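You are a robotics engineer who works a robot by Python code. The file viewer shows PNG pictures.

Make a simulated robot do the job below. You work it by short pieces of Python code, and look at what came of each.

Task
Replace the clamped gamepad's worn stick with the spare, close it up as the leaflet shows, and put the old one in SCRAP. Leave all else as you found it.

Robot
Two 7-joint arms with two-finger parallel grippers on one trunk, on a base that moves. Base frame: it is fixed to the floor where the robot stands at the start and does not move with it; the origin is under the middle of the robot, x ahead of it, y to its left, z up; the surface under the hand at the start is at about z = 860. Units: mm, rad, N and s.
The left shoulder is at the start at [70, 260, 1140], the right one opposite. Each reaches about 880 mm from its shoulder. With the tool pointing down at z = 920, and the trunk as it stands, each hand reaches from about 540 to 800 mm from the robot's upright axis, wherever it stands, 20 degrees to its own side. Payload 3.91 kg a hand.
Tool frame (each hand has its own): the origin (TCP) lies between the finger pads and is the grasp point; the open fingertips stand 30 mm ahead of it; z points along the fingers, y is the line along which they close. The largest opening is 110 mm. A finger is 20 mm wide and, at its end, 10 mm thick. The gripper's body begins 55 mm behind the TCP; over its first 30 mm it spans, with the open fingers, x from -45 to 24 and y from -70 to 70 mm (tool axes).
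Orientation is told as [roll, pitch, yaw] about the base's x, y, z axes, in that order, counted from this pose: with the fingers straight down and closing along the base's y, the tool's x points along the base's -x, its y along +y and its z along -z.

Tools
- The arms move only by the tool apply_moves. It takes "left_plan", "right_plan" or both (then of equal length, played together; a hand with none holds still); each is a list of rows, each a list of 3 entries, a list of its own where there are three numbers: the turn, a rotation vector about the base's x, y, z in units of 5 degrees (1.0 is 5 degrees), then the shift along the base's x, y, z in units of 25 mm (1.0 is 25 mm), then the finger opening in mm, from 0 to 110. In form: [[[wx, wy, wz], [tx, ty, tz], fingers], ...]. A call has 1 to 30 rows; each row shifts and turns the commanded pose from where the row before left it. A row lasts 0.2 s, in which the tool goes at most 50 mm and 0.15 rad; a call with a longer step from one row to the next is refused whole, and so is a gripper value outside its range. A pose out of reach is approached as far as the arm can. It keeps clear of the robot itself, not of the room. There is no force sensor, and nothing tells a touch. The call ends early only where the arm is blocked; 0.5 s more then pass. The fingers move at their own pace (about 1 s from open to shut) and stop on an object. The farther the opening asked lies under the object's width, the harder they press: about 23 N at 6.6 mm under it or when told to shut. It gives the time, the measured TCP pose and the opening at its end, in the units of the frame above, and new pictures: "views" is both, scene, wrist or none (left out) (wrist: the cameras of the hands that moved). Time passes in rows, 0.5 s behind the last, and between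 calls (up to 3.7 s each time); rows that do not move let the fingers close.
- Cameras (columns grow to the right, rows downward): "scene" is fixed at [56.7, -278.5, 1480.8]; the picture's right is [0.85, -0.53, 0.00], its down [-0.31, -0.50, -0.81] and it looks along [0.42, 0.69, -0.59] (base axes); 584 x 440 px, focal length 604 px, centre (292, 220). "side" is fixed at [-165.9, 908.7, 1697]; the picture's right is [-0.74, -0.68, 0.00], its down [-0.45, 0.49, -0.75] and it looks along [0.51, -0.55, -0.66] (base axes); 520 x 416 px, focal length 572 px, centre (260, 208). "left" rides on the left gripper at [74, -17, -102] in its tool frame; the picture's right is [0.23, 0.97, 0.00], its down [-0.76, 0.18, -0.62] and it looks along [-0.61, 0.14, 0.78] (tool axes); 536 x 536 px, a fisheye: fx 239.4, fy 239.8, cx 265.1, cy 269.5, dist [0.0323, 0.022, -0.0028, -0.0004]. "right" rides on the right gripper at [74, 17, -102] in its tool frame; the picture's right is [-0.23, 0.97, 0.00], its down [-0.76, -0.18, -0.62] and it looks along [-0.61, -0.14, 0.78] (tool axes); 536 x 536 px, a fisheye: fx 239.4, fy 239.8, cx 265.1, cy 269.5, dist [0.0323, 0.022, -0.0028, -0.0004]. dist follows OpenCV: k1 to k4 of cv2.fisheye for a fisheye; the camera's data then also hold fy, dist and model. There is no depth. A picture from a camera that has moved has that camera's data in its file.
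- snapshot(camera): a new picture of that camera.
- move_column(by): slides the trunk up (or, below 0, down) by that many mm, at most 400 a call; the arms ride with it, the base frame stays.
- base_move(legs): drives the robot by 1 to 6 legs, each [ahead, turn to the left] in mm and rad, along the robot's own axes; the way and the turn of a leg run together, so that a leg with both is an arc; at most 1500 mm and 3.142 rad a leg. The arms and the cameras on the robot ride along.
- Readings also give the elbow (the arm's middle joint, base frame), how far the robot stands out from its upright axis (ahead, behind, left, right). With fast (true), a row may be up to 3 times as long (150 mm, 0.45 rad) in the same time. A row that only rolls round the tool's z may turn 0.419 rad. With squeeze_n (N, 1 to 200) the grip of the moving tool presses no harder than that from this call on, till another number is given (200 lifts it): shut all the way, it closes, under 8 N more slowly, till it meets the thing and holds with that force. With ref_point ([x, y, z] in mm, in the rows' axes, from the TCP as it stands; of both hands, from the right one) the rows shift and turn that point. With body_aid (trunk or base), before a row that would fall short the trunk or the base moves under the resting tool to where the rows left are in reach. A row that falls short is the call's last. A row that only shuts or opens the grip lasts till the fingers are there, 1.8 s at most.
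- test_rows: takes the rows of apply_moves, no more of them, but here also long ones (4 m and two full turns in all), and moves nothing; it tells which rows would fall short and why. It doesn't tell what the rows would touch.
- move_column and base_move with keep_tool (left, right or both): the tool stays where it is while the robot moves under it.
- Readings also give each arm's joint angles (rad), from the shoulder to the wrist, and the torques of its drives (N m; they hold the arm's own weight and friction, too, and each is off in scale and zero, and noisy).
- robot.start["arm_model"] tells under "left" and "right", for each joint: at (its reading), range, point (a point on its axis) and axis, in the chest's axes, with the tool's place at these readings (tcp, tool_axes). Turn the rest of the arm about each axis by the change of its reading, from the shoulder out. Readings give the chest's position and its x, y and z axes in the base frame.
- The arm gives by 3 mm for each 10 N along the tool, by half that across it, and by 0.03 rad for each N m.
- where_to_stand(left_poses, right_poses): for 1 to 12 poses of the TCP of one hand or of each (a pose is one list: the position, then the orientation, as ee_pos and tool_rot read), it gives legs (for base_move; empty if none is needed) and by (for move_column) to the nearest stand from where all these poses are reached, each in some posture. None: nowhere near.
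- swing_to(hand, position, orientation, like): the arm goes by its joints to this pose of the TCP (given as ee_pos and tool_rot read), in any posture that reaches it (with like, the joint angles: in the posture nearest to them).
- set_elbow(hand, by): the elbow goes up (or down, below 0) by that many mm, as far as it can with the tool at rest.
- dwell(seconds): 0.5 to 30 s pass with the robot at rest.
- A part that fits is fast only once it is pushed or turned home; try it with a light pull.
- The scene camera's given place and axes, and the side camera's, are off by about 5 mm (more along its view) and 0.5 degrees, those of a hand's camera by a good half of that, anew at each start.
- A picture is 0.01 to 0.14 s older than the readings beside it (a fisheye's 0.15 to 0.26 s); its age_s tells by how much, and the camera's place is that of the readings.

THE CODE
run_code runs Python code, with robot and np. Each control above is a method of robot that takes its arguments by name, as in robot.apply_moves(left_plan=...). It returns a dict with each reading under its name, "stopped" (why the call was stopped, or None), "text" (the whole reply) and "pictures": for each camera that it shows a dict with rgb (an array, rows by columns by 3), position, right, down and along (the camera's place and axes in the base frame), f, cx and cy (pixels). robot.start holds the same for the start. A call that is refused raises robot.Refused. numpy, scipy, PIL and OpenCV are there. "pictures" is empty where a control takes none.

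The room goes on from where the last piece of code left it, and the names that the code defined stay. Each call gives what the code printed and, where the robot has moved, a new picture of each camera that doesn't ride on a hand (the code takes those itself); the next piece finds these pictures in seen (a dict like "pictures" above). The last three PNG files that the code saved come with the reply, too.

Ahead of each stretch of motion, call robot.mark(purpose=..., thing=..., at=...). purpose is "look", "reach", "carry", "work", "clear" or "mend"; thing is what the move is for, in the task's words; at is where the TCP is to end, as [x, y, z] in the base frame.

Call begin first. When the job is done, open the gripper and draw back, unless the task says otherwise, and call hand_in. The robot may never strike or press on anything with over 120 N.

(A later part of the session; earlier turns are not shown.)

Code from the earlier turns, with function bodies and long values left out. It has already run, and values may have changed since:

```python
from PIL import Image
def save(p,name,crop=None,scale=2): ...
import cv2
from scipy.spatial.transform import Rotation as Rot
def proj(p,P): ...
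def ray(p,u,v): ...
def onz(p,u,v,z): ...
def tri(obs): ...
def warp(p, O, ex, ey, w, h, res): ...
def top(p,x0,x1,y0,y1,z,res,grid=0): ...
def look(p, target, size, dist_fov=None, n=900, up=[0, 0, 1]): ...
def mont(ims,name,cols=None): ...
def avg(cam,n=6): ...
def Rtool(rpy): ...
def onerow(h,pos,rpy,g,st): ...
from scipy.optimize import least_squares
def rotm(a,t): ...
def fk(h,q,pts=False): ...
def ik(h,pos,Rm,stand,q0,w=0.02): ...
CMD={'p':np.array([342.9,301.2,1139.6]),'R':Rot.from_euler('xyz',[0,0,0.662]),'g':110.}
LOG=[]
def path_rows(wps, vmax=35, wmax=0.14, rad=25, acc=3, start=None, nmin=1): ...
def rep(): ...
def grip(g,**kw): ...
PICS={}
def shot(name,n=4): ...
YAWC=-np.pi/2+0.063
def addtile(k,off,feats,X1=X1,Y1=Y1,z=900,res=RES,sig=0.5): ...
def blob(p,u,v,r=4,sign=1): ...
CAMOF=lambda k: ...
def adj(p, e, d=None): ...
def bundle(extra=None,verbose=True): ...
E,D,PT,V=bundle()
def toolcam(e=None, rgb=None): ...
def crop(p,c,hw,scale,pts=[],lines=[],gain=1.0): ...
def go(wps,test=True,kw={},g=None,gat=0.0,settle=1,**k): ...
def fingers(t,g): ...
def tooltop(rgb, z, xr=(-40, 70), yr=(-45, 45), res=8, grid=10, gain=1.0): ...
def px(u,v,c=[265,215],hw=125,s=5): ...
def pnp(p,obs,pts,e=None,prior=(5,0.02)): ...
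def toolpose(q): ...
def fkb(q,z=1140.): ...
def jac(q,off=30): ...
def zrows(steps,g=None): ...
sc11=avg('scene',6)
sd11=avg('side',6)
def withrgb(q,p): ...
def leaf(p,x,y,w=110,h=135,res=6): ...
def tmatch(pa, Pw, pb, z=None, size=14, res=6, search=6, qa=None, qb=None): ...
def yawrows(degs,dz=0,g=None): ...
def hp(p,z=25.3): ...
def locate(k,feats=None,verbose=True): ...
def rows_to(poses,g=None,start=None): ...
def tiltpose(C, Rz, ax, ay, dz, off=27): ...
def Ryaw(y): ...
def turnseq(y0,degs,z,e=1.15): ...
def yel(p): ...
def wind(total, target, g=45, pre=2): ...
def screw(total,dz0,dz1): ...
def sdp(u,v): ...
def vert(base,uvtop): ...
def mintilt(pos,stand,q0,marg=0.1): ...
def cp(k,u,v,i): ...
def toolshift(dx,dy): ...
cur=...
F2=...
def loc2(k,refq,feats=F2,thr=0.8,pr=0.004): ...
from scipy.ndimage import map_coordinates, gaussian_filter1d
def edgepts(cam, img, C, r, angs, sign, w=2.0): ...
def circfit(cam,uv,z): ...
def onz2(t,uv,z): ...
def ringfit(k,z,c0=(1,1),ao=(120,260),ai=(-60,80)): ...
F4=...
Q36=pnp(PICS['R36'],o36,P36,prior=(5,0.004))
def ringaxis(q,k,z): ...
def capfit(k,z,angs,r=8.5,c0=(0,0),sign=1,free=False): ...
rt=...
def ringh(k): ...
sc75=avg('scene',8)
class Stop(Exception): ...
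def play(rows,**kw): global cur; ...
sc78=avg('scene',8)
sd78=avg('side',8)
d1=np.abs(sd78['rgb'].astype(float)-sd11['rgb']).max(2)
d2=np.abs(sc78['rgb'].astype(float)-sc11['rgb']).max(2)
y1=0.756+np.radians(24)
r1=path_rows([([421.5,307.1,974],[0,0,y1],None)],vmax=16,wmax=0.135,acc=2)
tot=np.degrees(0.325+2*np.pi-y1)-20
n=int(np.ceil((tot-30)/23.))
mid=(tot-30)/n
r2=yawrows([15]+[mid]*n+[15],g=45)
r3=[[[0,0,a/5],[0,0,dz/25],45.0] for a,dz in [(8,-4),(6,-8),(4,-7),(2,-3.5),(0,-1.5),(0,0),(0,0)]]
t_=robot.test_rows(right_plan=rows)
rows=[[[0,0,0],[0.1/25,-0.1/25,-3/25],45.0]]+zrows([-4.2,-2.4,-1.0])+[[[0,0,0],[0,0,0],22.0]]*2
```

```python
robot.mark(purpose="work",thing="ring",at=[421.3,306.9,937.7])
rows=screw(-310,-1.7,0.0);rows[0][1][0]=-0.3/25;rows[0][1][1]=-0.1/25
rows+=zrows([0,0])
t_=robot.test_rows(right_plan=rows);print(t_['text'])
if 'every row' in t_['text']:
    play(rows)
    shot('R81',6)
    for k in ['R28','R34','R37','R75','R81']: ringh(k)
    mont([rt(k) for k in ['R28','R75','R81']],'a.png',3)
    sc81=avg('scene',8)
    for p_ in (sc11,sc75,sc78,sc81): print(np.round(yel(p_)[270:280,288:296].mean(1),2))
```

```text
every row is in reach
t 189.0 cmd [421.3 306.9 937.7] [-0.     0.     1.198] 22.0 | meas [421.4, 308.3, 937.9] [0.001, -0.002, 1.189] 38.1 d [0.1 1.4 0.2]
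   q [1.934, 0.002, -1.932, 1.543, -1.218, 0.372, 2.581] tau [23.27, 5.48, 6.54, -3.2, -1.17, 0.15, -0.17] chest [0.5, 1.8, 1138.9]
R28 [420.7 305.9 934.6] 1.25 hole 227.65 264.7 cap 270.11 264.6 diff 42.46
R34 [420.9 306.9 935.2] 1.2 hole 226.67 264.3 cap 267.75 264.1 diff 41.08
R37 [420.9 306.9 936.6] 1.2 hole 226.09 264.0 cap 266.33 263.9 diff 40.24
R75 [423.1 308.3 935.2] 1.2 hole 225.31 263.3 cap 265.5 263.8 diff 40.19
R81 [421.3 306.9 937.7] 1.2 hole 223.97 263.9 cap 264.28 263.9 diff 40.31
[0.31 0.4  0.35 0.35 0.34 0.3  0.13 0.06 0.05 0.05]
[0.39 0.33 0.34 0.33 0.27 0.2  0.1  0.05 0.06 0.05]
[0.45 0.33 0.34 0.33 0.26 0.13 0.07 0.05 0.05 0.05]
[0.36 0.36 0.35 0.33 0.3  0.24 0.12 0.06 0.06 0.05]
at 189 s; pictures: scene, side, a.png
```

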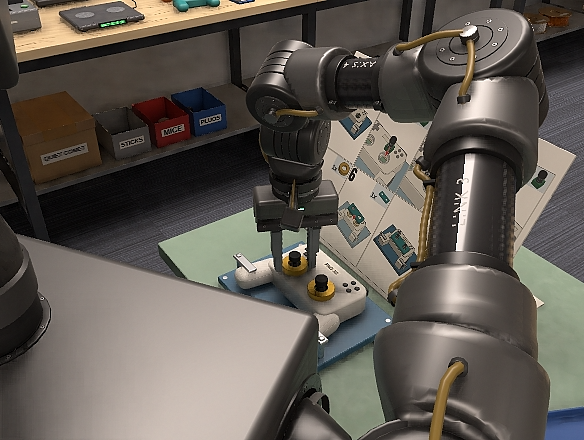

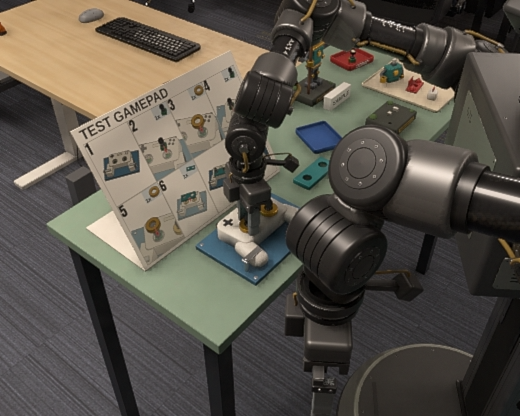

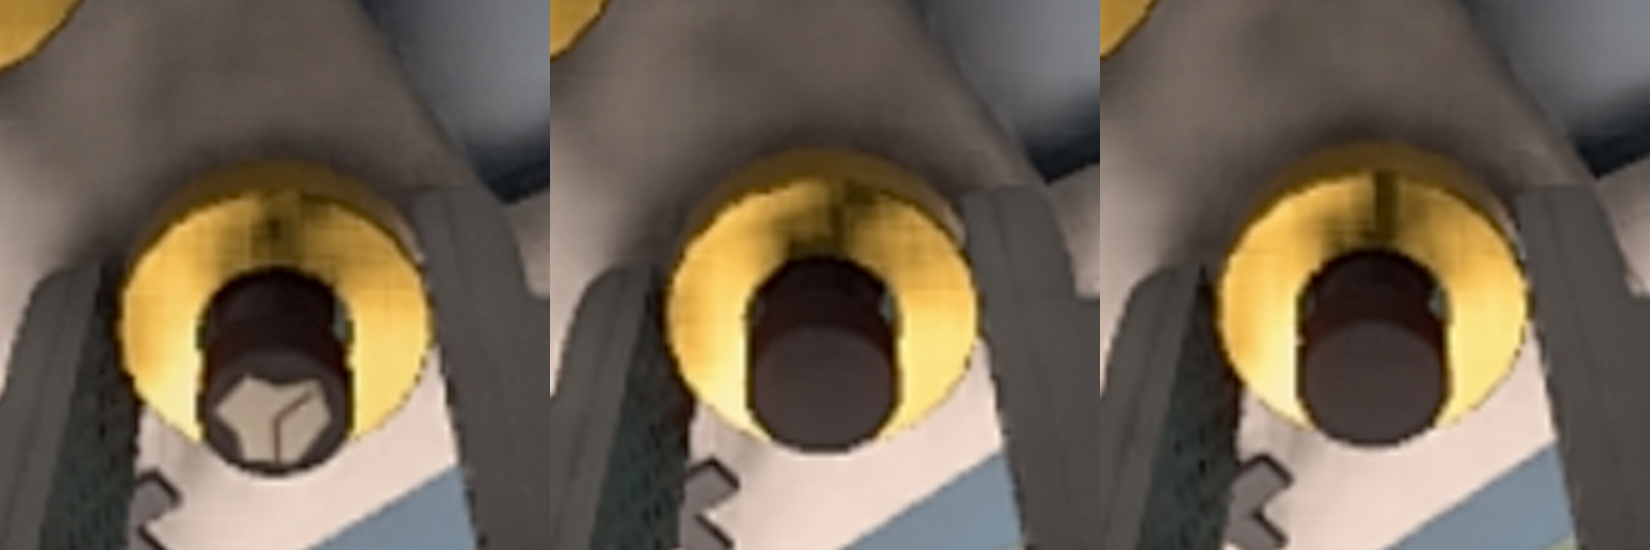

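```python
q28=adj(PICS['R28'],E['right'])
F5=dict(F4);F5['dp']=(PT['dp'],9);F5['sFL']=F2['sFL']
im=cv2.resize(q28['rgb'][0:320,40:440],None,fx=3,fy=3,interpolation=cv2.INTER_CUBIC)
for k,(P_,s_) in F5.items():
    uv=proj(q28,P_);c_=(int((uv[0]-40+.5)*3),int((uv[1]+.5)*3));cv2.circle(im,c_,2,(255,0,255),-1);cv2.putText(im,k,c_,0,0.5,(0,255,0),1)
Image.fromarray(im).save('a.png')
def holeedge(k):
    G=PICS[k]['rgb'].astype(float).mean(2);us=np.arange(256,275.);vs=np.arange(216,238,0.05);e=[]
    for u in us:
        v=map_coordinates(G,[vs,np.full_like(vs,u)],order=3);e.append(vs[np.argmin(gaussian_filter1d(v,12,order=1))])
    return np.c_[us,e]
def ringz(k,refq,feats):
    q=loc2(k,refq,feats);uv=holeedge(k)
    s=least_squares(lambda z:np.hypot(*(onz2(q,uv,z[0])-[420.8,306.35]).T)-9.4,[910.])
    print('      ring top z',s.x.round(2));return s.x[0]
res={k:ringz(k,q28,F5) for k in ['R28','R29','R34','R37','R75','R81']}
res2={k:ringz(k,Q36,F4) for k in ['R33','R36','R74','R80']}
print({k:round(v-res['R28'],2) for k,v in res.items()},{k:round(v-res2['R36'],2) for k,v in res2.items()})
```

```text
R28 ['sNL', 'sFR', 'b1', 'b2', 'b3', 'b4', 'bolt', 'good', 'dp', 'sFL'] d [ 0.  0. -0.] [-0.  0.  0.] res [-0. -0. -0. -0.  0. -0.  0. -0.  0.  0.  0.  0.  0. -0. -0.  0. -0. -0. -0.  0.]
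    cmd [420.7 305.9 934.6] pnp [420.35 306.11 933.84] [0.004 0.003 1.252] at40 [420.17 306.06 893.84]
      ring top z [910.5]
R29 ['sNL', 'sFR', 'b1', 'b2', 'b3', 'b4', 'bolt', 'good', 'dp', 'sFL'] d [-0.1 -0.  -0.2] [-0.8  1.6  2.3] res [ 0.   0.1 -0.1  0.1 -0.   0.  -0.   0.1  0.  -0.   0.   0.1  0.   0.  -0.  -0.1 -0.  -0.2  0.  -0.1]
    cmd [420.7 305.9 941.6] pnp [420.45 306.27 933.94] [0.006 0.007 1.254] at40 [420.13 306.07 893.94]
      ring top z [910.68]
R34 ['sNL', 'sFR', 'b1', 'b2', 'b3', 'b4', 'bolt', 'good', 'dp', 'sFL'] d [-0.   1.   0.1] [-1.5  0.2  2.4] res [-0.3  0.1  0.1  0.1  0.1 -0.3  0.1 -0.2 -0.1 -0.2 -0.  -0.2 -0.7 -0.  -0.9 -0.   2.2  1.3 -0.3 -0.5]
    cmd [420.9 306.9 935.2] pnp [419.65 306.86 935.7 ] [-0.007  0.004  1.201] at40 [419.84 306.61 895.7 ]
      ring top z [910.46]
R37 ['sNL', 'sFR', 'b1', 'b2', 'b3', 'b4', 'bolt', 'good', 'dp', 'sFL'] d [-1.7  0.1 -0.4] [ 0.6 -1.5  2.8] res [-0.3  0.1  0.1  0.1  0.1 -0.2  0.1 -0.2 -0.  -0.2 -0.  -0.1 -0.5 -0.1 -0.7 -0.2  1.8  1.2 -0.3 -0.4]
    cmd [420.9 306.9 936.6] pnp [420.01 307.33 936.61] [-0.005  0.004  1.2  ] at40 [420.14 307.12 896.62]
      ring top z [912.24]
R75 ['sNL', 'sFR', 'b1', 'b2', 'b3', 'b4', 'bolt', 'good', 'dp', 'sFL'] d [ 1.5 -0.3 -0.2] [-1.1  1.6 11.2] res [-0.1  0.   0.1  0.  -0.  -0.1  0.  -0.  -0.   0.  -0.   0.1 -0.2 -0.1 -0.5 -0.1  0.9  0.3 -0.1 -0.2]
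    cmd [423.1 308.3 935.2] pnp [420.44 307.37 936.23] [-0.     0.001  1.207] at40 [420.43 307.33 896.23]
      ring top z [908.29]
R81 ['sNL', 'sFR', 'b1', 'b2', 'b3', 'b4', 'bolt', 'good', 'dp', 'sFL'] d [-0.  -0.8 -0. ] [ 3.6 -1.3  7.3] res [-0.1  0.   0.3  0.   0.  -0.1  0.  -0.  -0.  -0.  -0.   0.  -0.3 -0.1 -0.5 -0.3  1.1  0.8 -0.3 -0.3]
    cmd [421.3 306.9 937.7] pnp [420.43 307.43 937.48] [ 0.    -0.002  1.197] at40 [420.44 307.49 897.48]
      ring top z [911.51]
R33 ['sNL', 'sNR', 'b1', 'b2', 'b3', 'b4', 'bolt', 'boltR', 'good'] d [-0.2 -1.9 -1.3] [10.3 -2.8 -3.5] res [ 0.2 -0.1  0.3  0.2 -0.1 -0.  -0.  -0.1 -0.1  0.  -0.2  0.   0.1  0.1  0.1  0.2 -0.1 -0.3]
    cmd [419.91  306.633 943.3  ] pnp [419.81 305.61 940.52] [ 0.005 -0.005  0.326] at40 [419.93 305.85 900.52]
      ring top z [910.88]
R36 ['sNL', 'sNR', 'sFR', 'b1', 'b2', 'b3', 'b4', 'bolt', 'boltR', 'good'] d [-0.2 -2.4  0.7] [12.4 -2.4 -1.5] res [ 0.1 -0.   0.2  0.1  0.1 -0.  -0.1 -0.  -0.1 -0.  -0.1 -0.  -0.1 -0.   0.1 -0.   0.2  0.1 -0.2 -0. ]
    cmd [420.9 306.9 939.6] pnp [420.31 305.58 936.81] [ 0.011 -0.005  0.326] at40 [420.35 306.04 896.81]
      ring top z [912.23]
R74 ['sNL', 'sNR', 'b1', 'b2', 'b3', 'b4', 'bolt', 'boltR', 'good'] d [-0.3 -2.9 -0.5] [10.7 -4.1  2.5] res [ 0.2 -0.1  0.3  0.2 -0.2 -0.   0.1  0.  -0.2 -0.  -0.1  0.   0.1 -0.1  0.2  0.2 -0.2 -0.1]
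    cmd [423.4 308.5 937.2] pnp [421.34 305.87 937.46] [ 0.012 -0.004  0.333] at40 [421.35 306.39 897.46]
      ring top z [912.73]
R80 ['sNL', 'sNR', 'sFR', 'b1', 'b2', 'b3', 'b4', 'bolt', 'boltR', 'good'] d [ 0.1 -2.6 -0.3] [11.4 -0.9  4.7] res [ 0.1 -0.1  0.3  0.3 -0.3 -0.8 -0.   0.2 -0.   0.2 -0.2  0.1 -0.1  0.2  0.2 -0.2  0.3  0.3 -0.1 -0.2]
    cmd [421.6 307.  939.4] pnp [421.23 305.78 938.29] [ 0.009 -0.003  0.324] at40 [421.24 306.18 898.3 ]
      ring top z [912.11]
{'R28': np.float64(0.0), 'R29': np.float64(0.18), 'R34': np.float64(-0.04), 'R37': np.float64(1.74), 'R75': np.float64(-2.21), 'R81': np.float64(1.01)} {'R33': np.float64(-1.35), 'R36': np.float64(0.0), 'R74': np.float64(0.5), 'R80': np.float64(-0.12)}
at 189 s; pictures: a.png
```

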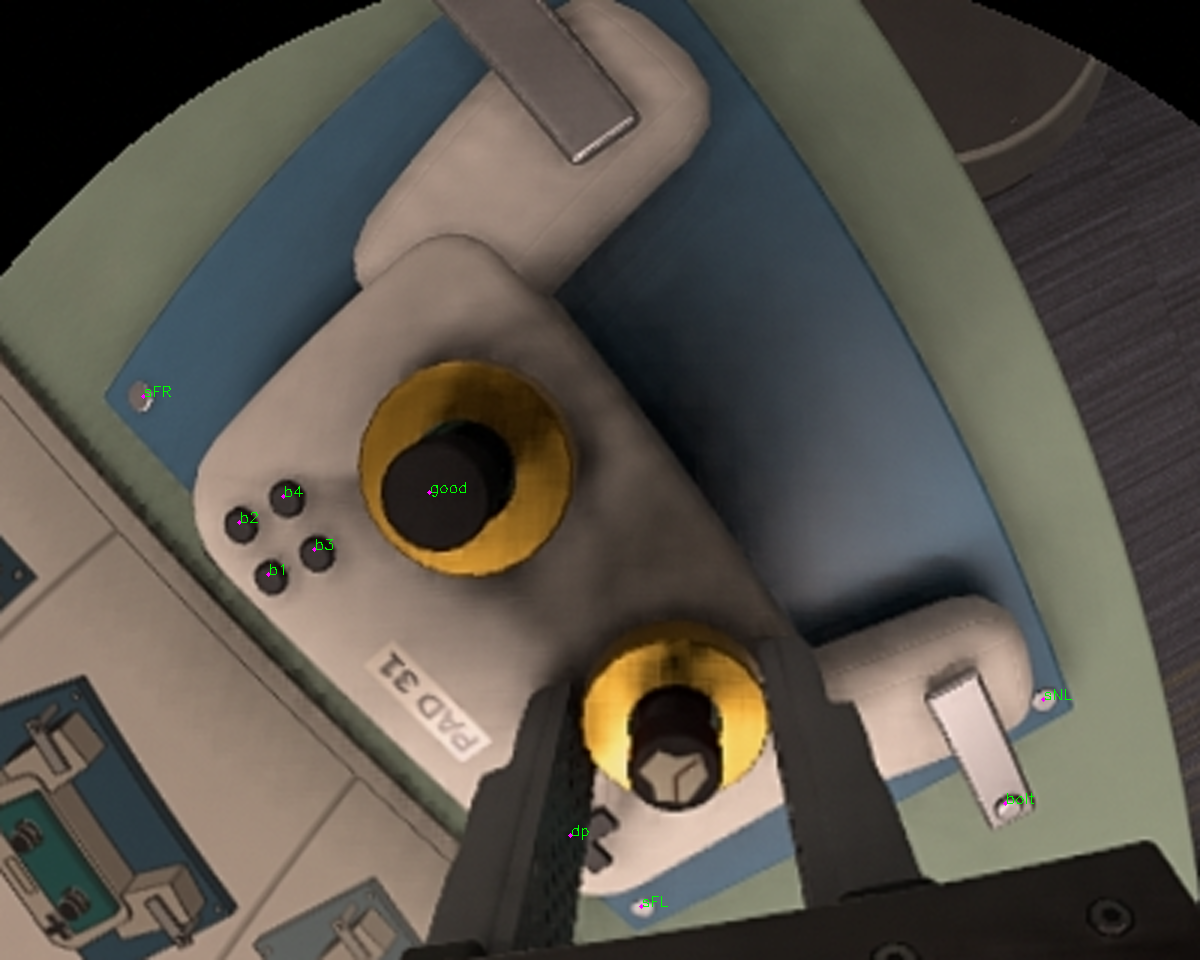

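```python
F5.pop('dp')
import io,contextlib
def holeedge(k):
    a=PICS[k]['rgb'].astype(float);G=np.log(a[...,1]+8);us=np.r_[np.arange(254,261.),np.arange(268,276.)];vs=np.arange(218,240,0.05);e=[]
    for u in us:
        v=map_coordinates(G,[vs,np.full_like(vs,u)],order=3);e.append(vs[np.argmin(gaussian_filter1d(v,12,order=1))])
    return np.c_[us,e]
def capedge(k):
    G=PICS[k]['rgb'].astype(float).mean(2);us=np.arange(258,272.);vs=np.arange(254,278,0.05);e=[]
    for u in us:
        v=map_coordinates(G,[vs,np.full_like(vs,u)],order=3);e.append(vs[np.argmax(gaussian_filter1d(v,12,order=1))])
    return np.c_[us,e]
def ringz(k,refq,feats):
    with contextlib.redirect_stdout(io.StringIO()): q=loc2(k,refq,feats)
    uv=holeedge(k);uc=capedge(k)
    s=least_squares(lambda z:np.hypot(*(onz2(q,uv,z[0])-[420.8,306.35]).T)-9.4,[910.],loss='soft_l1',f_scale=0.1)
    s2=least_squares(lambda z:np.hypot(*(onz2(q,uc,z[0])-[420.8,306.35]).T)-8.7,[927.],loss='soft_l1',f_scale=0.1)
    print(k,'tcp',toolpose(q)[0].round(2),'ring top',s.x.round(2),'cap top',s2.x.round(2),'diff',(s2.x-s.x).round(2));return s.x[0]
for k in ['R28','R29','R34','R37','R75','R81']: ringz(k,q28,F5)
for k in ['R33','R36','R74','R80']: ringz(k,Q36,F4)
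mont([crop(p_,[294,266],16,14) for p_ in (sc11,sc75,sc81)],'a.png',3)
```

```text
R28 tcp [420.35 306.11 933.84] ring top [911.26] cap top [927.74] diff [16.48]
R29 tcp [420.43 306.28 933.98] ring top [911.5] cap top [927.72] diff [16.22]
R34 tcp [420.18 306.61 935.25] ring top [912.25] cap top [927.36] diff [15.11]
R37 tcp [420.46 307.11 936.22] ring top [913.47] cap top [927.8] diff [14.33]
R75 tcp [420.63 307.28 936.1 ] ring top [912.58] cap top [927.15] diff [14.57]
R81 tcp [420.73 307.29 937.21] ring top [912.15] cap top [927.22] diff [15.06]
R33 tcp [419.81 305.61 940.52] ring top [911.58] cap top [926.79] diff [15.22]
R36 tcp [420.31 305.58 936.81] ring top [912.88] cap top [927.07] diff [14.19]
R74 tcp [421.34 305.87 937.46] ring top [913.05] cap top [926.73] diff [13.69]
R80 tcp [421.23 305.78 938.29] ring top [912.68] cap top [926.5] diff [13.81]
at 189 s; pictures: a.png
```

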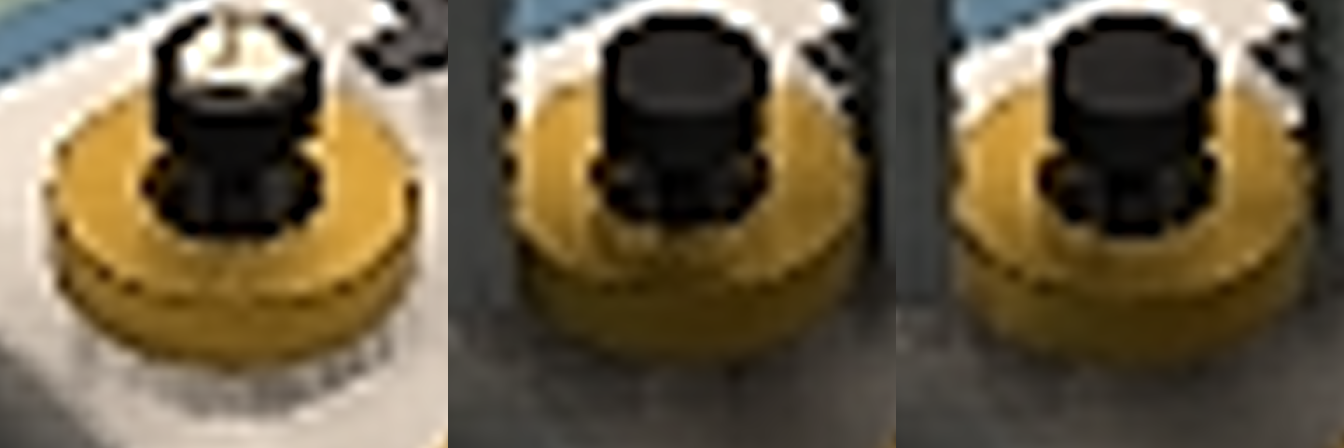

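```python
def wind2(total,target,up=8,g=45.0):
    d=np.array(target,float)-CMD['p'];s=np.sign(total);T=abs(total)
    rest=T-(0+3+8)-2*16-(8+3+0);n=int(np.ceil(rest/23.5));mid=rest/n
    dn=d[2]-up
    rows=[[[0,0,0],[0,0,0],g]]*2
    rows+=[[[0,0,0],[0,0,up*0.3/25],g],[[0,0,s*3/5],[0,0,up*0.45/25],g],[[0,0,s*8/5],[float(d[0]/25),float(d[1]/25),up*0.25/25],g]]
    rows+=yawrows([s*16]+[s*mid]*n+[s*16],g=g)
    rows+=[[[0,0,s*8/5],[0,0,float(dn*0.3/25)],g],[[0,0,s*3/5],[0,0,float(dn*0.45/25)],g],[[0,0,0],[0,0,float(dn*0.25/25)],g]]
    return [[[float(x) for x in r_[0]],[float(x) for x in r_[1]],r_[2]] for r_ in rows]
robot.mark(purpose="work",thing="ring",at=[421.5,307.0,938.6])
rows=wind2(310,[421.5,307.0,938.6])+[[[0,0,0],[0,0,0],45.0]]+[[[0,0,0],[0,0,0],22.0]]*2
t_=robot.test_rows(right_plan=rows);print(len(rows),t_['text'])
if 'every row' in t_['text']:
    play(rows)
    shot('R82',6);ringz('R82',Q36,F4);ringh('R82')
    mont([rt(k) for k in ['R80','R82']],'a.png',2)
```

```text
24 every row is in reach
t 194.8 cmd [421.5 307.  938.6] [-0.     0.     0.325] 22.0 | meas [420.3, 307.2, 939.2] [-0.002, -0.006, 0.328] 37.4 d [-1.2  0.2  0.6]
   q [2.14, -0.103, -2.292, 1.616, -0.768, 0.531, -2.651] tau [22.97, 7.5, 5.12, -4.37, -0.35, -0.05, -0.13] chest [-0.6, 1.2, 1140.9]
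R82 tcp [420.58 305.76 938.3 ] ring top [911.3] cap top [926.51] diff [15.21]
R82 [421.5 307.  938.6] 0.33 hole 223.84 263.8 cap 263.71 263.8 diff 39.87
at 195 s; pictures: scene, side, a.png
```

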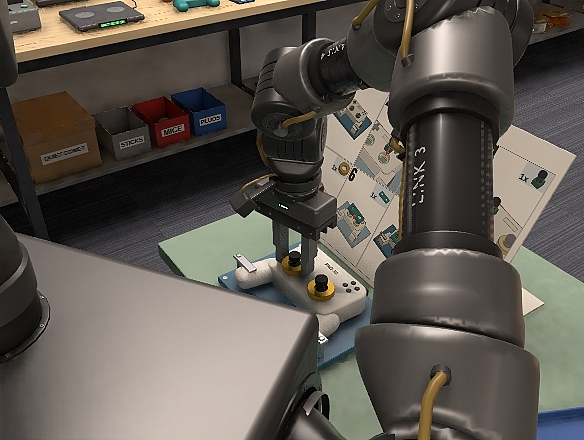

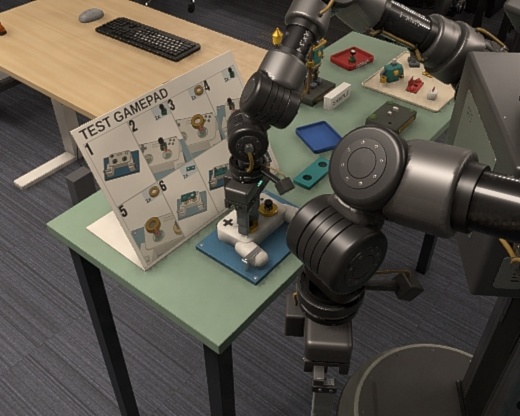

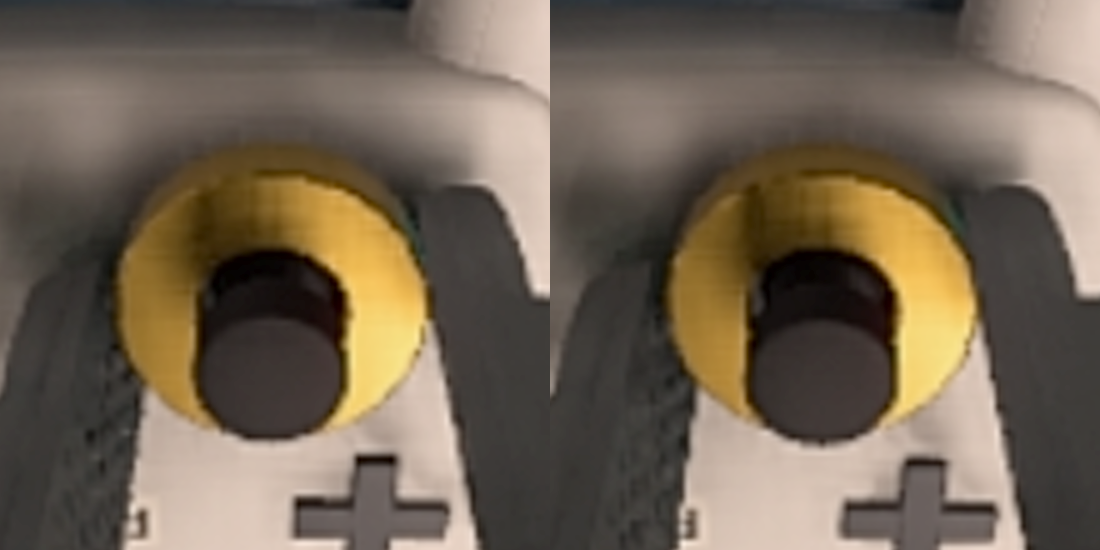

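```python
robot.mark(purpose="work",thing="ring",at=[421.4,307.0,937.2])
rows=screw(-226,-1.4,0.0);rows[0][1][0]=-0.1/25
t_=robot.test_rows(right_plan=rows+yawrows([-14]*6));print(t_['text'])
def tq(): return cur['right_joint torques'][6]
if 'every row' in t_['text']:
    play(rows)
    for i in range(2):
        if abs(tq()+0.17)>0.2: print('tight');break
        play(yawrows([-12,-18,-12]))
    play(zrows([0,0]))
    shot('R83',6)
    if abs(CMD['R'].as_euler('xyz')[2]-1.198)<0.1: ringz('R83',q28,F5);ringh('R83')
    sc83=avg('scene',8)
    for p_ in (sc11,sc75,sc81,sc83): print(np.round(yel(p_)[270:280,288:296].mean(1),2))
    mont([crop(p_,[294,266],16,14) for p_ in (sc11,sc81,sc83)],'a.png',3)
```

```text
every row is in reach
t 197.6 cmd [421.4 307.  937.2] [-0.     0.     2.664] 22.0 | meas [421.7, 307.2, 938.1] [0.002, -0.003, 2.656] 37.0 d [0.3 0.2 0.9]
   q [1.937, 0.002, -1.937, 1.543, -1.211, 0.379, 1.115] tau [22.2, 4.67, 6.4, -4.02, -0.88, -0.06, -0.19] chest [0.7, 0.6, 1138.7]
t 198.7 cmd [421.4 307.  937.2] [-0.     0.     1.931] 22.0 | meas [421.7, 307.0, 938.1] [-0.003, -0.002, 1.927] 37.9 d [0.3 0.  0.9]
   q [1.927, 0.003, -1.922, 1.541, -1.23, 0.365, 1.838] tau [22.76, 4.05, 7.64, -3.25, -0.22, -0.01, -0.09] chest [-0.4, 0.3, 1140.3]
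t 199.8 cmd [421.4 307.  937.2] [-0.     0.     1.198] 22.0 | meas [421.5, 306.7, 938.0] [-0.001, 0.0, 1.201] 37.4 d [ 0.1 -0.3  0.8]
   q [1.932, 0.0, -1.936, 1.543, -1.216, 0.374, 2.569] tau [22.37, 4.11, 7.16, -3.87, -0.42, -0.01, 0.3] chest [0.8, 0.5, 1141.7]
t 200.3 cmd [421.4 307.  937.2] [-0.     0.     1.198] 22.0 | meas [421.5, 306.7, 938.0] [-0.001, 0.0, 1.201] 37.5 d [ 0.1 -0.3  0.8]
   q [1.932, 0.0, -1.936, 1.541, -1.216, 0.372, 2.571] tau [22.14, 4.42, 7.13, -3.55, -0.22, 0.05, 0.2] chest [0.7, 0.4, 1141.7]
R83 tcp [420.22 306.41 937.9 ] ring top [911.25] cap top [927.48] diff [16.23]
R83 [421.4 307.  937.2] 1.2 hole 224.37 264.4 cap 265.27 264.4 diff 40.9
[0.31 0.4  0.35 0.35 0.34 0.3  0.13 0.06 0.05 0.05]
[0.39 0.33 0.34 0.33 0.27 0.2  0.1  0.05 0.06 0.05]
[0.36 0.36 0.35 0.33 0.3  0.24 0.12 0.06 0.06 0.05]
[0.33 0.42 0.35 0.35 0.34 0.31 0.15 0.07 0.06 0.05]
at 200 s; pictures: scene, side, a.png
```

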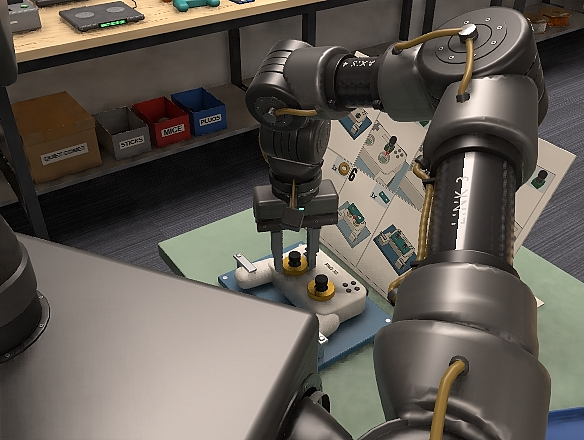

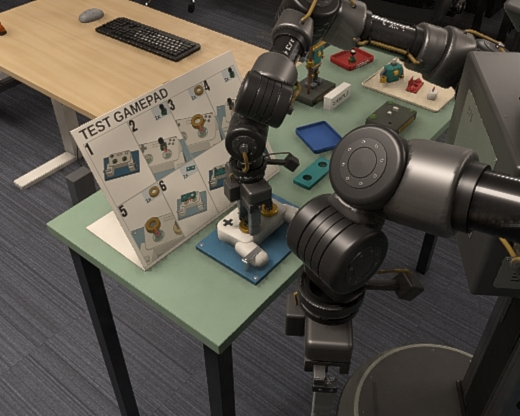

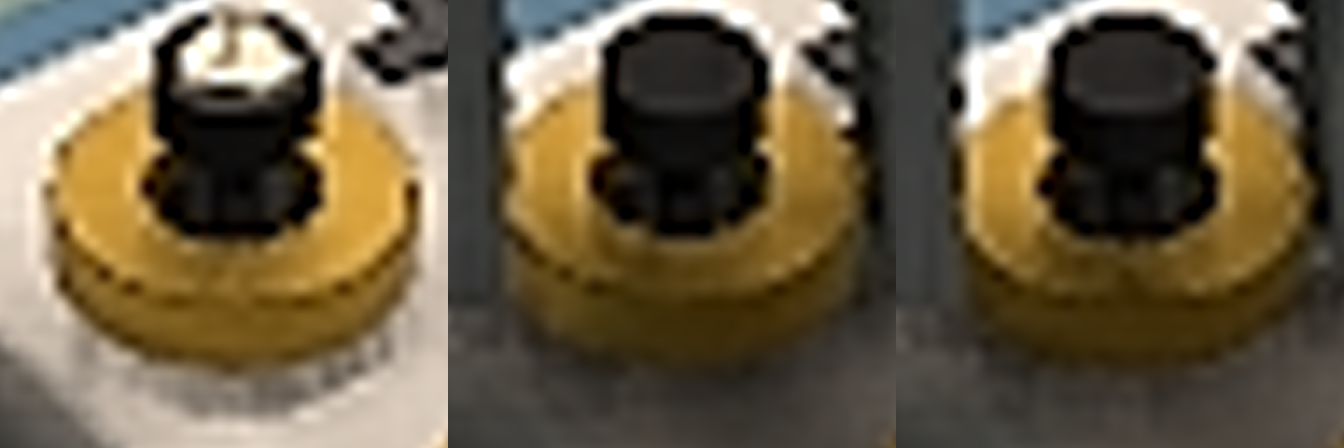

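```python
robot.mark(purpose="work",thing="ring",at=[421.4,307.0,941.2])
play(yawrows([-5,-5]))
play([[[0,0,0.2],[0,0,2/25],22.0]]+zrows([2,0,0]))
shot('R84',6);ringz('R84',q28,F5);ringz('R83',q28,F5)
```

```text
t 201.1 cmd [421.4 307.  937.2] [-0.     0.     1.023] 22.0 | meas [421.6, 307.0, 938.0] [-0.001, 0.002, 1.028] 38.0 d [0.2 0.  0.8]
   q [1.916, 0.005, -1.908, 1.534, -1.25, 0.358, 2.731] tau [22.28, 5.42, 7.06, -3.28, -0.61, -0.19, 0.03] chest [0.5, 0.7, 1141.7]
t 201.9 cmd [421.4 307.  941.2] [-0.     0.     1.041] 22.0 | meas [421.7, 307.0, 938.1] [0.002, 0.002, 1.028] 37.9 d [ 0.3  0.  -3.1]
   q [1.916, 0.005, -1.904, 1.534, -1.251, 0.36, 2.731] tau [26.32, 5.75, 8.63, -4.62, -0.87, -0.22, -0.38] chest [0.7, 2.4, 1140.4]
R84 tcp [420.12 306.66 937.9 ] ring top [910.68] cap top [927.13] diff [16.45]
R83 tcp [420.22 306.41 937.9 ] ring top [911.25] cap top [927.48] diff [16.23]
at 202 s; pictures: scene, side
```

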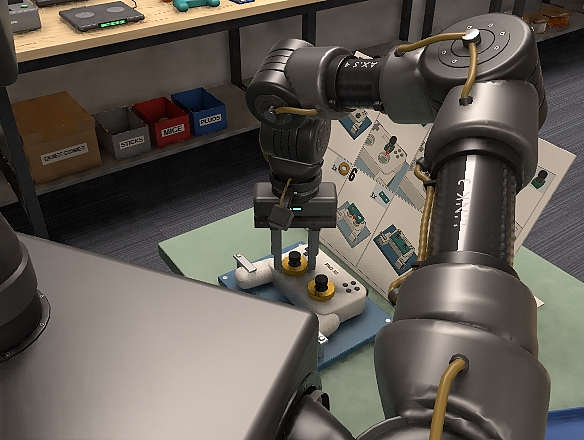

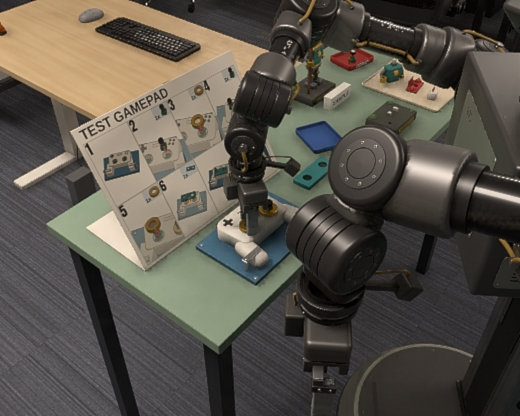

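```python
YC2=YAWC+np.pi
robot.mark(purpose="clear",thing="ring",at=[421.4,307.0,975])
play([[[0,0,0],[0,0,0],46.0]])
robot.mark(purpose="reach",thing="cover",at=[462.3,34.8,892.5])
go([([421.4,307.0,980],None),([462.3,34.8,968],[0,0,YC2]),([462.3,34.8,908],None)],g=60,gat=0.25,vmax=34,rad=[22,35],settle=2)
shot('R85',6)
Image.fromarray(PICS['R85']['rgb']).resize((1072,1072),Image.BICUBIC).save('b.png')
mont([tooltop(PICS['R11']['rgb'],24,(-65,70),(-40,40),res=8,gain=1.3),tooltop(PICS['R85']['rgb'],41,(-65,70),(-40,40),res=8,gain=1.3)],'a.png',2)
```

```text
t 202.8 cmd [421.4 307.  941.2] [-0.     0.     1.041] 46.0 | meas [423.1, 307.8, 941.6] [0.001, 0.002, 1.037] 45.9 d [1.7 0.8 0.4]
   q [1.92, 0.007, -1.904, 1.534, -1.253, 0.363, 2.719] tau [24.12, 4.17, 8.1, -3.23, -0.16, 0.04, -0.2] chest [0.7, 2.1, 1140.5]
15 rows
t 205.8 cmd [462.3  34.8 908. ] [-0.     0.     1.634] 60.0 | meas [462.2, 34.4, 909.4] [0.002, 0.002, 1.631] 60.2 d [-0.1 -0.4  1.4]
   q [1.998, 0.674, -2.047, 2.391, -1.197, 0.087, 2.251] tau [18.81, -0.87, 7.19, -1.68, -0.19, 0.06, -0.18] chest [0.5, 0.0, 1140.1]
at 206 s; pictures: scene, side, b.png, a.png
```

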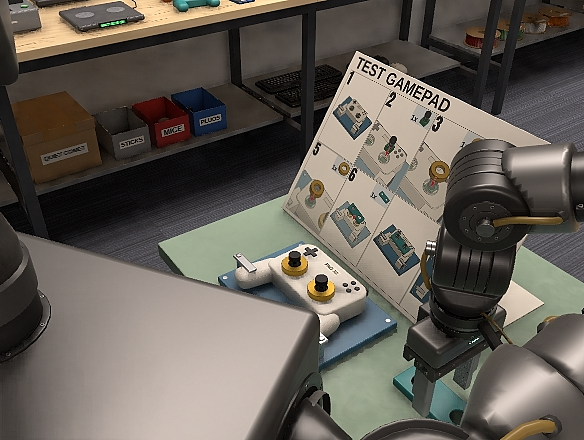

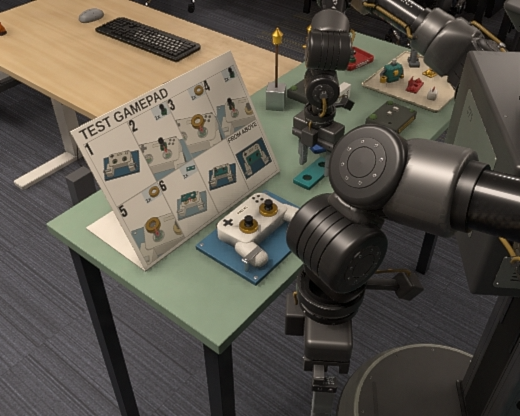

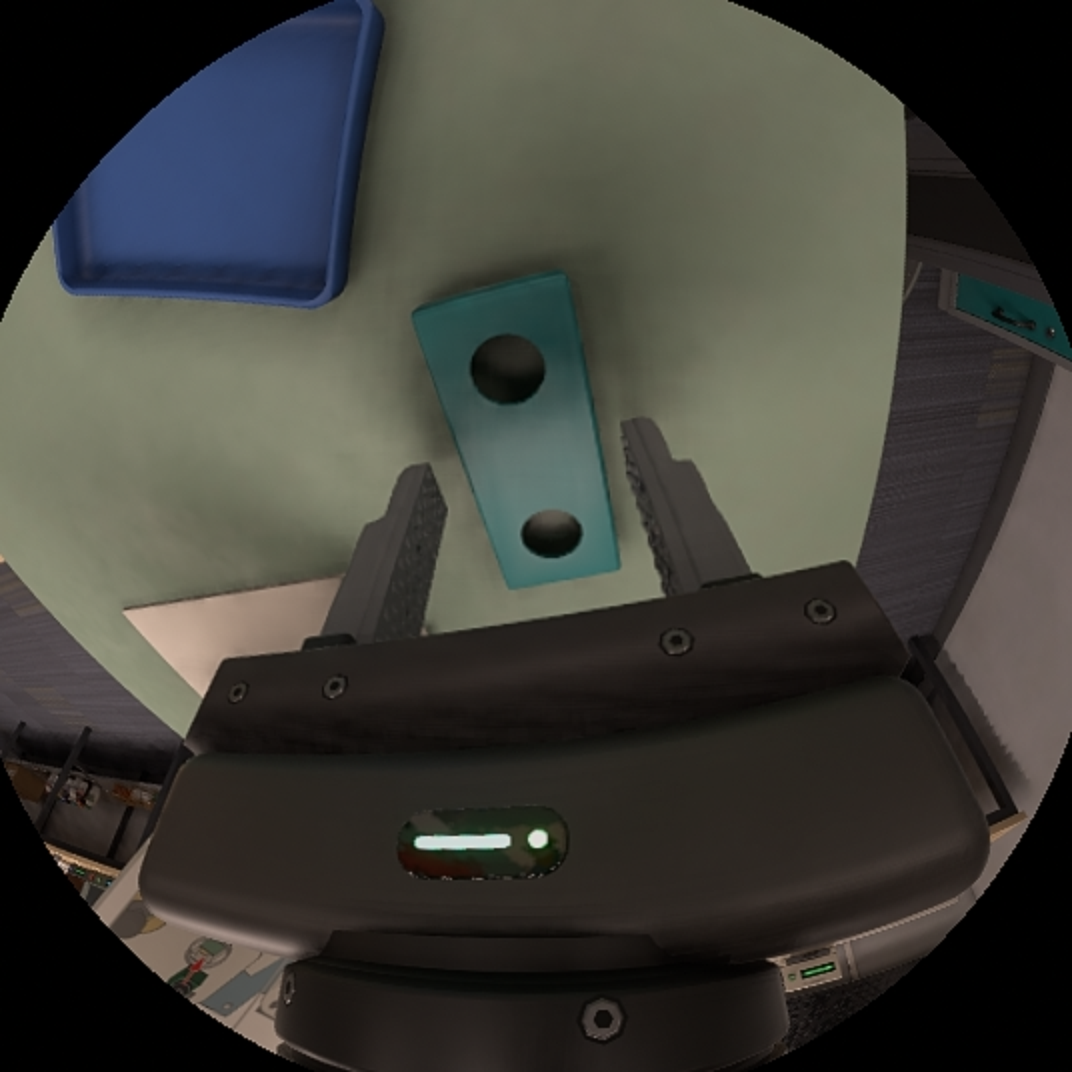

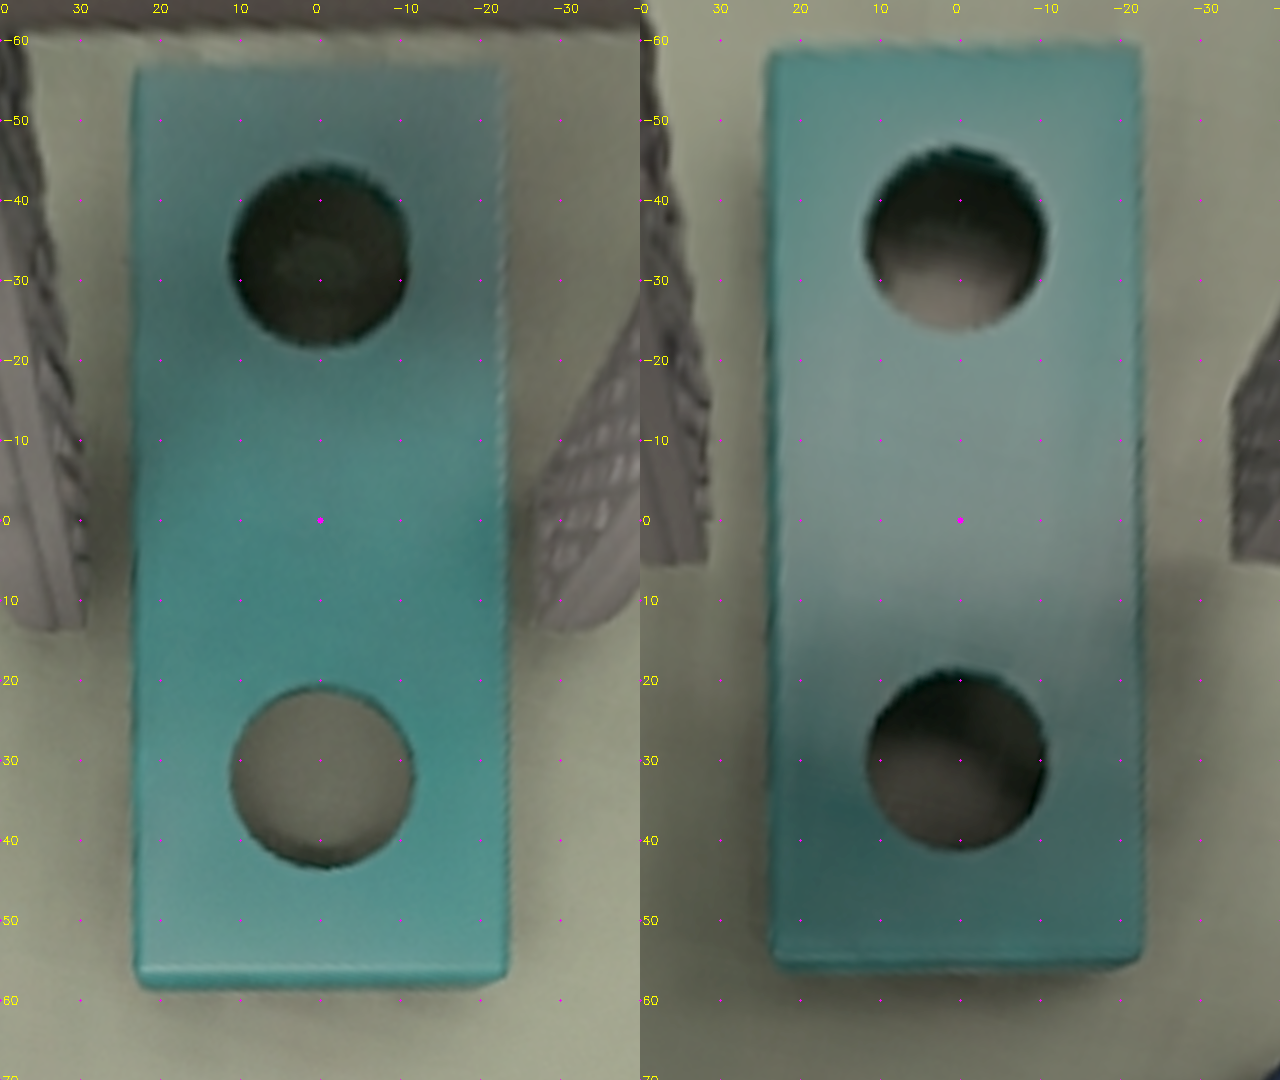

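```python
tgt=CMD['p']+toolshift(-2.5,0.4);tgt[2]=892.0
robot.mark(purpose="reach",thing="cover",at=[float(x) for x in tgt.round(1)])
d=(tgt-CMD['p'])/25
rows=[[[0,0,0],[float(d[0]*a),float(d[1]*a),float(d[2]*b)],56.0] for a,b in [(0.5,0.22),(0.4,0.4),(0.1,0.27),(0,0.11)]]+[[[0,0,0],[0,0,0],56.0]]+[[[0,0,0],[0,0,0],30.0]]*2
play(rows)
shot('R86',6)
mont([tooltop(PICS['R8']['rgb'],24,(-65,70),(-32,32),res=8,gain=1.3),tooltop(PICS['R10']['rgb'],24,(-65,70),(-32,32),res=8,gain=1.3),tooltop(PICS['R86']['rgb'],25.5,(-65,70),(-32,32),res=8,gain=1.3)],'a.png',3)
```

```text
t 207.6 cmd [461.7  37.3 892. ] [-0.     0.     1.634] 30.0 | meas [462.1, 36.7, 891.6] [0.0, 0.0, 1.633] 46.3 d [ 0.4 -0.6 -0.4]
   q [1.97, 0.658, -2.077, 2.379, -1.175, 0.038, 2.246] tau [18.91, -1.27, 7.25, -1.58, -0.21, 0.05, -0.2] chest [0.9, 1.2, 1140.9]
at 208 s; pictures: scene, side, a.png
```

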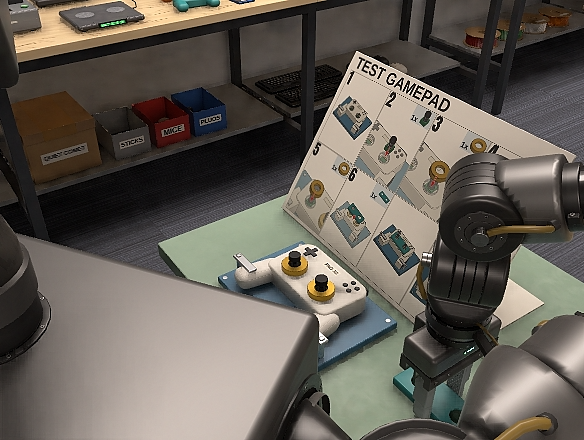

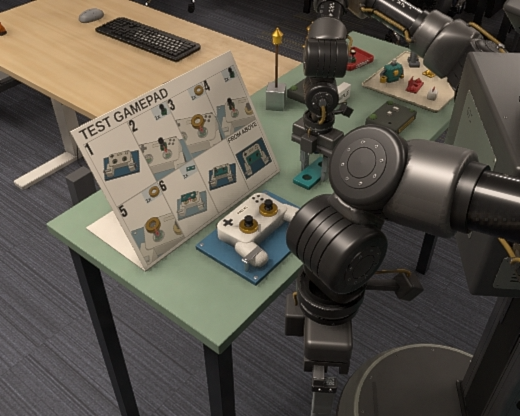

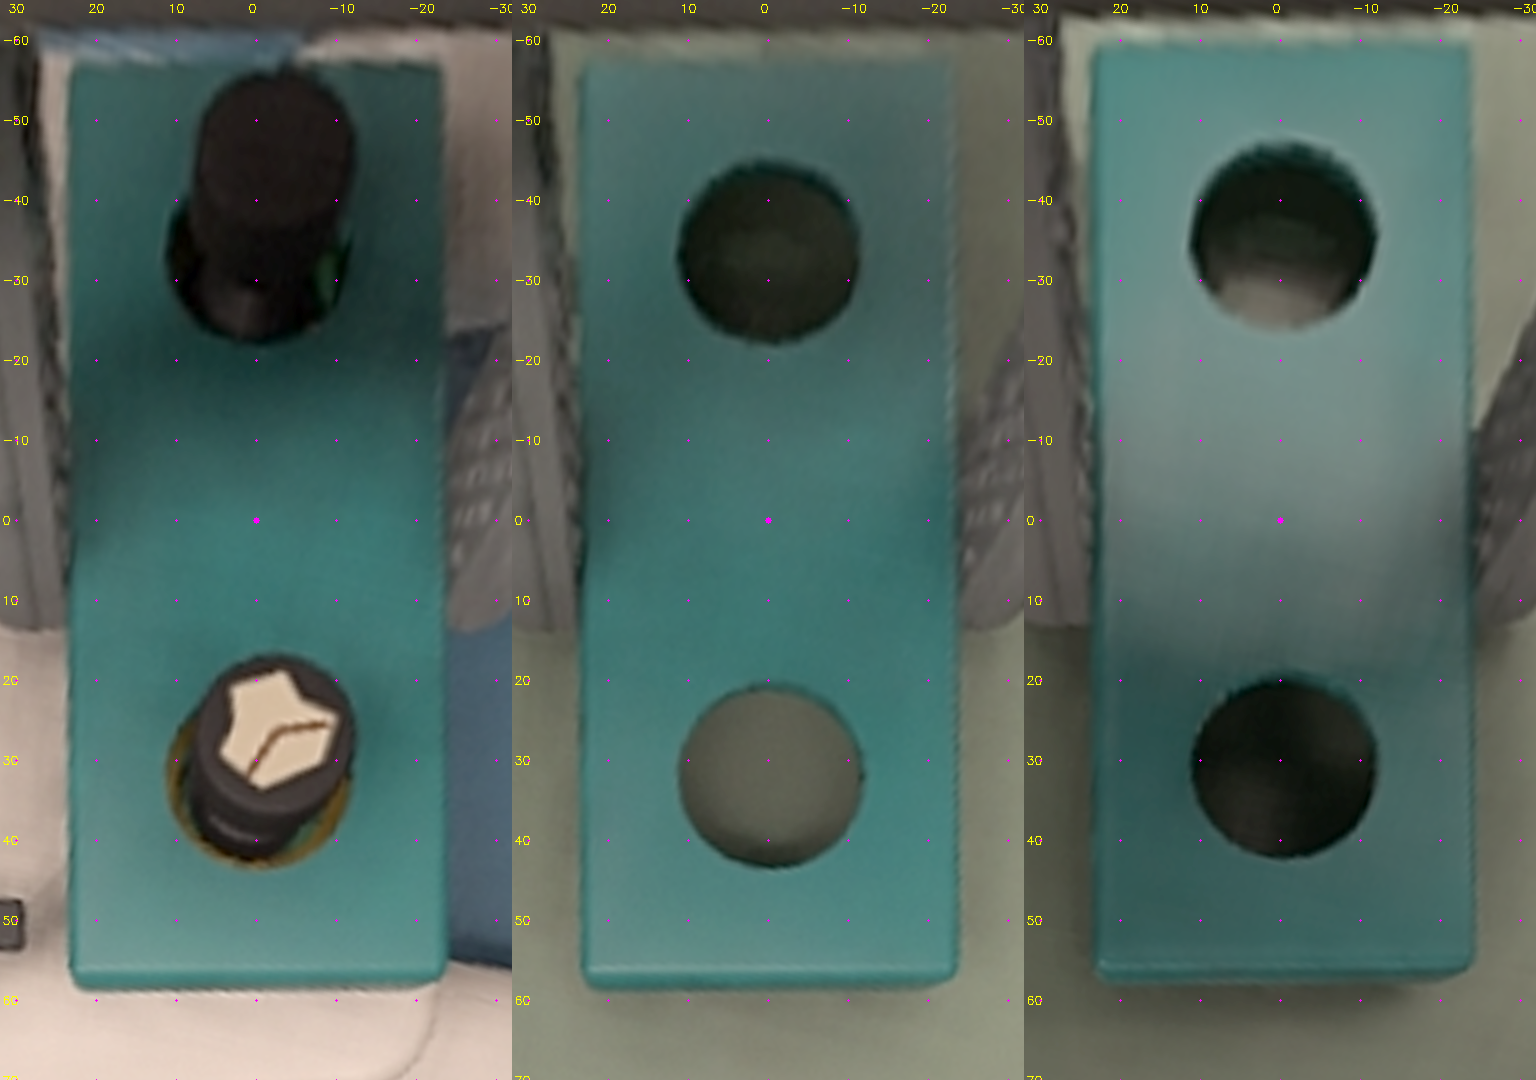

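```python
def holefit(k,z,cx):
    p=PICS[k];t=toolcam(E['right'],p['rgb']);a=p['rgb'].astype(float);img=a[...,1]+a[...,2]-1.3*a[...,0]
    out=[];U=[]
    for c0 in cx:
        C=np.array([c0,0,z],float)
        for it in range(3):
            uv=edgepts(t,img,C,11.4,np.radians(np.linspace(-125,125,36)),1,w=2.0);P=onz2(t,uv,z)
            s=least_squares(lambda c:np.hypot(*(P-c[:2]).T)-c[2],[C[0],C[1],11.4],loss='soft_l1',f_scale=0.1);C[:2]=s.x[:2]
        out.append(s.x);U+=list(uv)
    o=np.array(out);print(k,z,o.round(2).tolist(),'spacing',round(o[1,0]-o[0,0],2),'centre',o[:,:2].mean(0).round(2),'ang',round(np.arctan2(o[1,1]-o[0,1],o[1,0]-o[0,0]),4))
    return o
for k,z in [('R9',24),('R10',24),('R11',24),('R86',24),('R86',25)]: holefit(k,z,(-33.5,31.5))
robot.mark(purpose="carry",thing="cover",at=[423.2,274.0,935.5])
go([([461.7,37.3,972],None),([423.2,274.0,984],None),([423.2,274.0,968],None)],vmax=34,rad=[45,14],settle=2)
shot('R87',6);holefit('R87',24,(-33.5,31.5))
q87=loc2('R87',q28,F5)
Image.fromarray(PICS['R87']['rgb']).resize((1072,1072),Image.BICUBIC).save('b.png')
```

```text
R9 24 [[-32.28, 0.8, 11.82], [31.83, -0.35, 11.75]] spacing 64.11 centre [-0.22  0.23] ang -0.018
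R10 24 [[-33.38, -0.1, 11.49], [31.99, -0.33, 11.64]] spacing 65.37 centre [-0.7  -0.22] ang -0.0035
R11 24 [[-32.87, -0.02, 11.45], [32.05, -0.27, 11.62]] spacing 64.92 centre [-0.41 -0.15] ang -0.0037
R86 24 [[-34.06, -0.09, 11.53], [31.25, -0.31, 11.5]] spacing 65.31 centre [-1.41 -0.2 ] ang -0.0035
R86 25 [[-34.93, -0.23, 11.62], [30.9, -0.46, 11.59]] spacing 65.83 centre [-2.01 -0.35] ang -0.0035
14 rows
t 210.7 cmd [423.2 274.  968. ] [-0.     0.     1.634] 30.0 | meas [423.9, 273.5, 968.5] [0.0, 0.0, 1.633] 46.3 d [ 0.7 -0.5  0.5]
   q [2.032, 0.079, -1.953, 1.696, -1.175, 0.414, 2.21] tau [22.08, 4.27, 7.49, -4.66, -0.18, -0.02, -0.24] chest [0.4, 2.4, 1140.7]
R87 24 [[-34.39, 0.03, 11.77], [31.07, -0.39, 11.62]] spacing 65.46 centre [-1.66 -0.18] ang -0.0064
R87 ['sFR', 'b1', 'b2', 'b4', 'sFL'] d [ 0.9 -0.5  0.2] [-3.9 -0.6  2.1] res [-0.1 -0.1  0.1  0.1 -0.1 -0.1  0.   0.1  0.1 -0.1]
    cmd [423.2   274.    968.001] pnp [422.88 273.15 968.  ] [-0.001  0.005  1.632] at40 [422.93 272.95 928.  ]
at 211 s; pictures: scene, side, b.png
```

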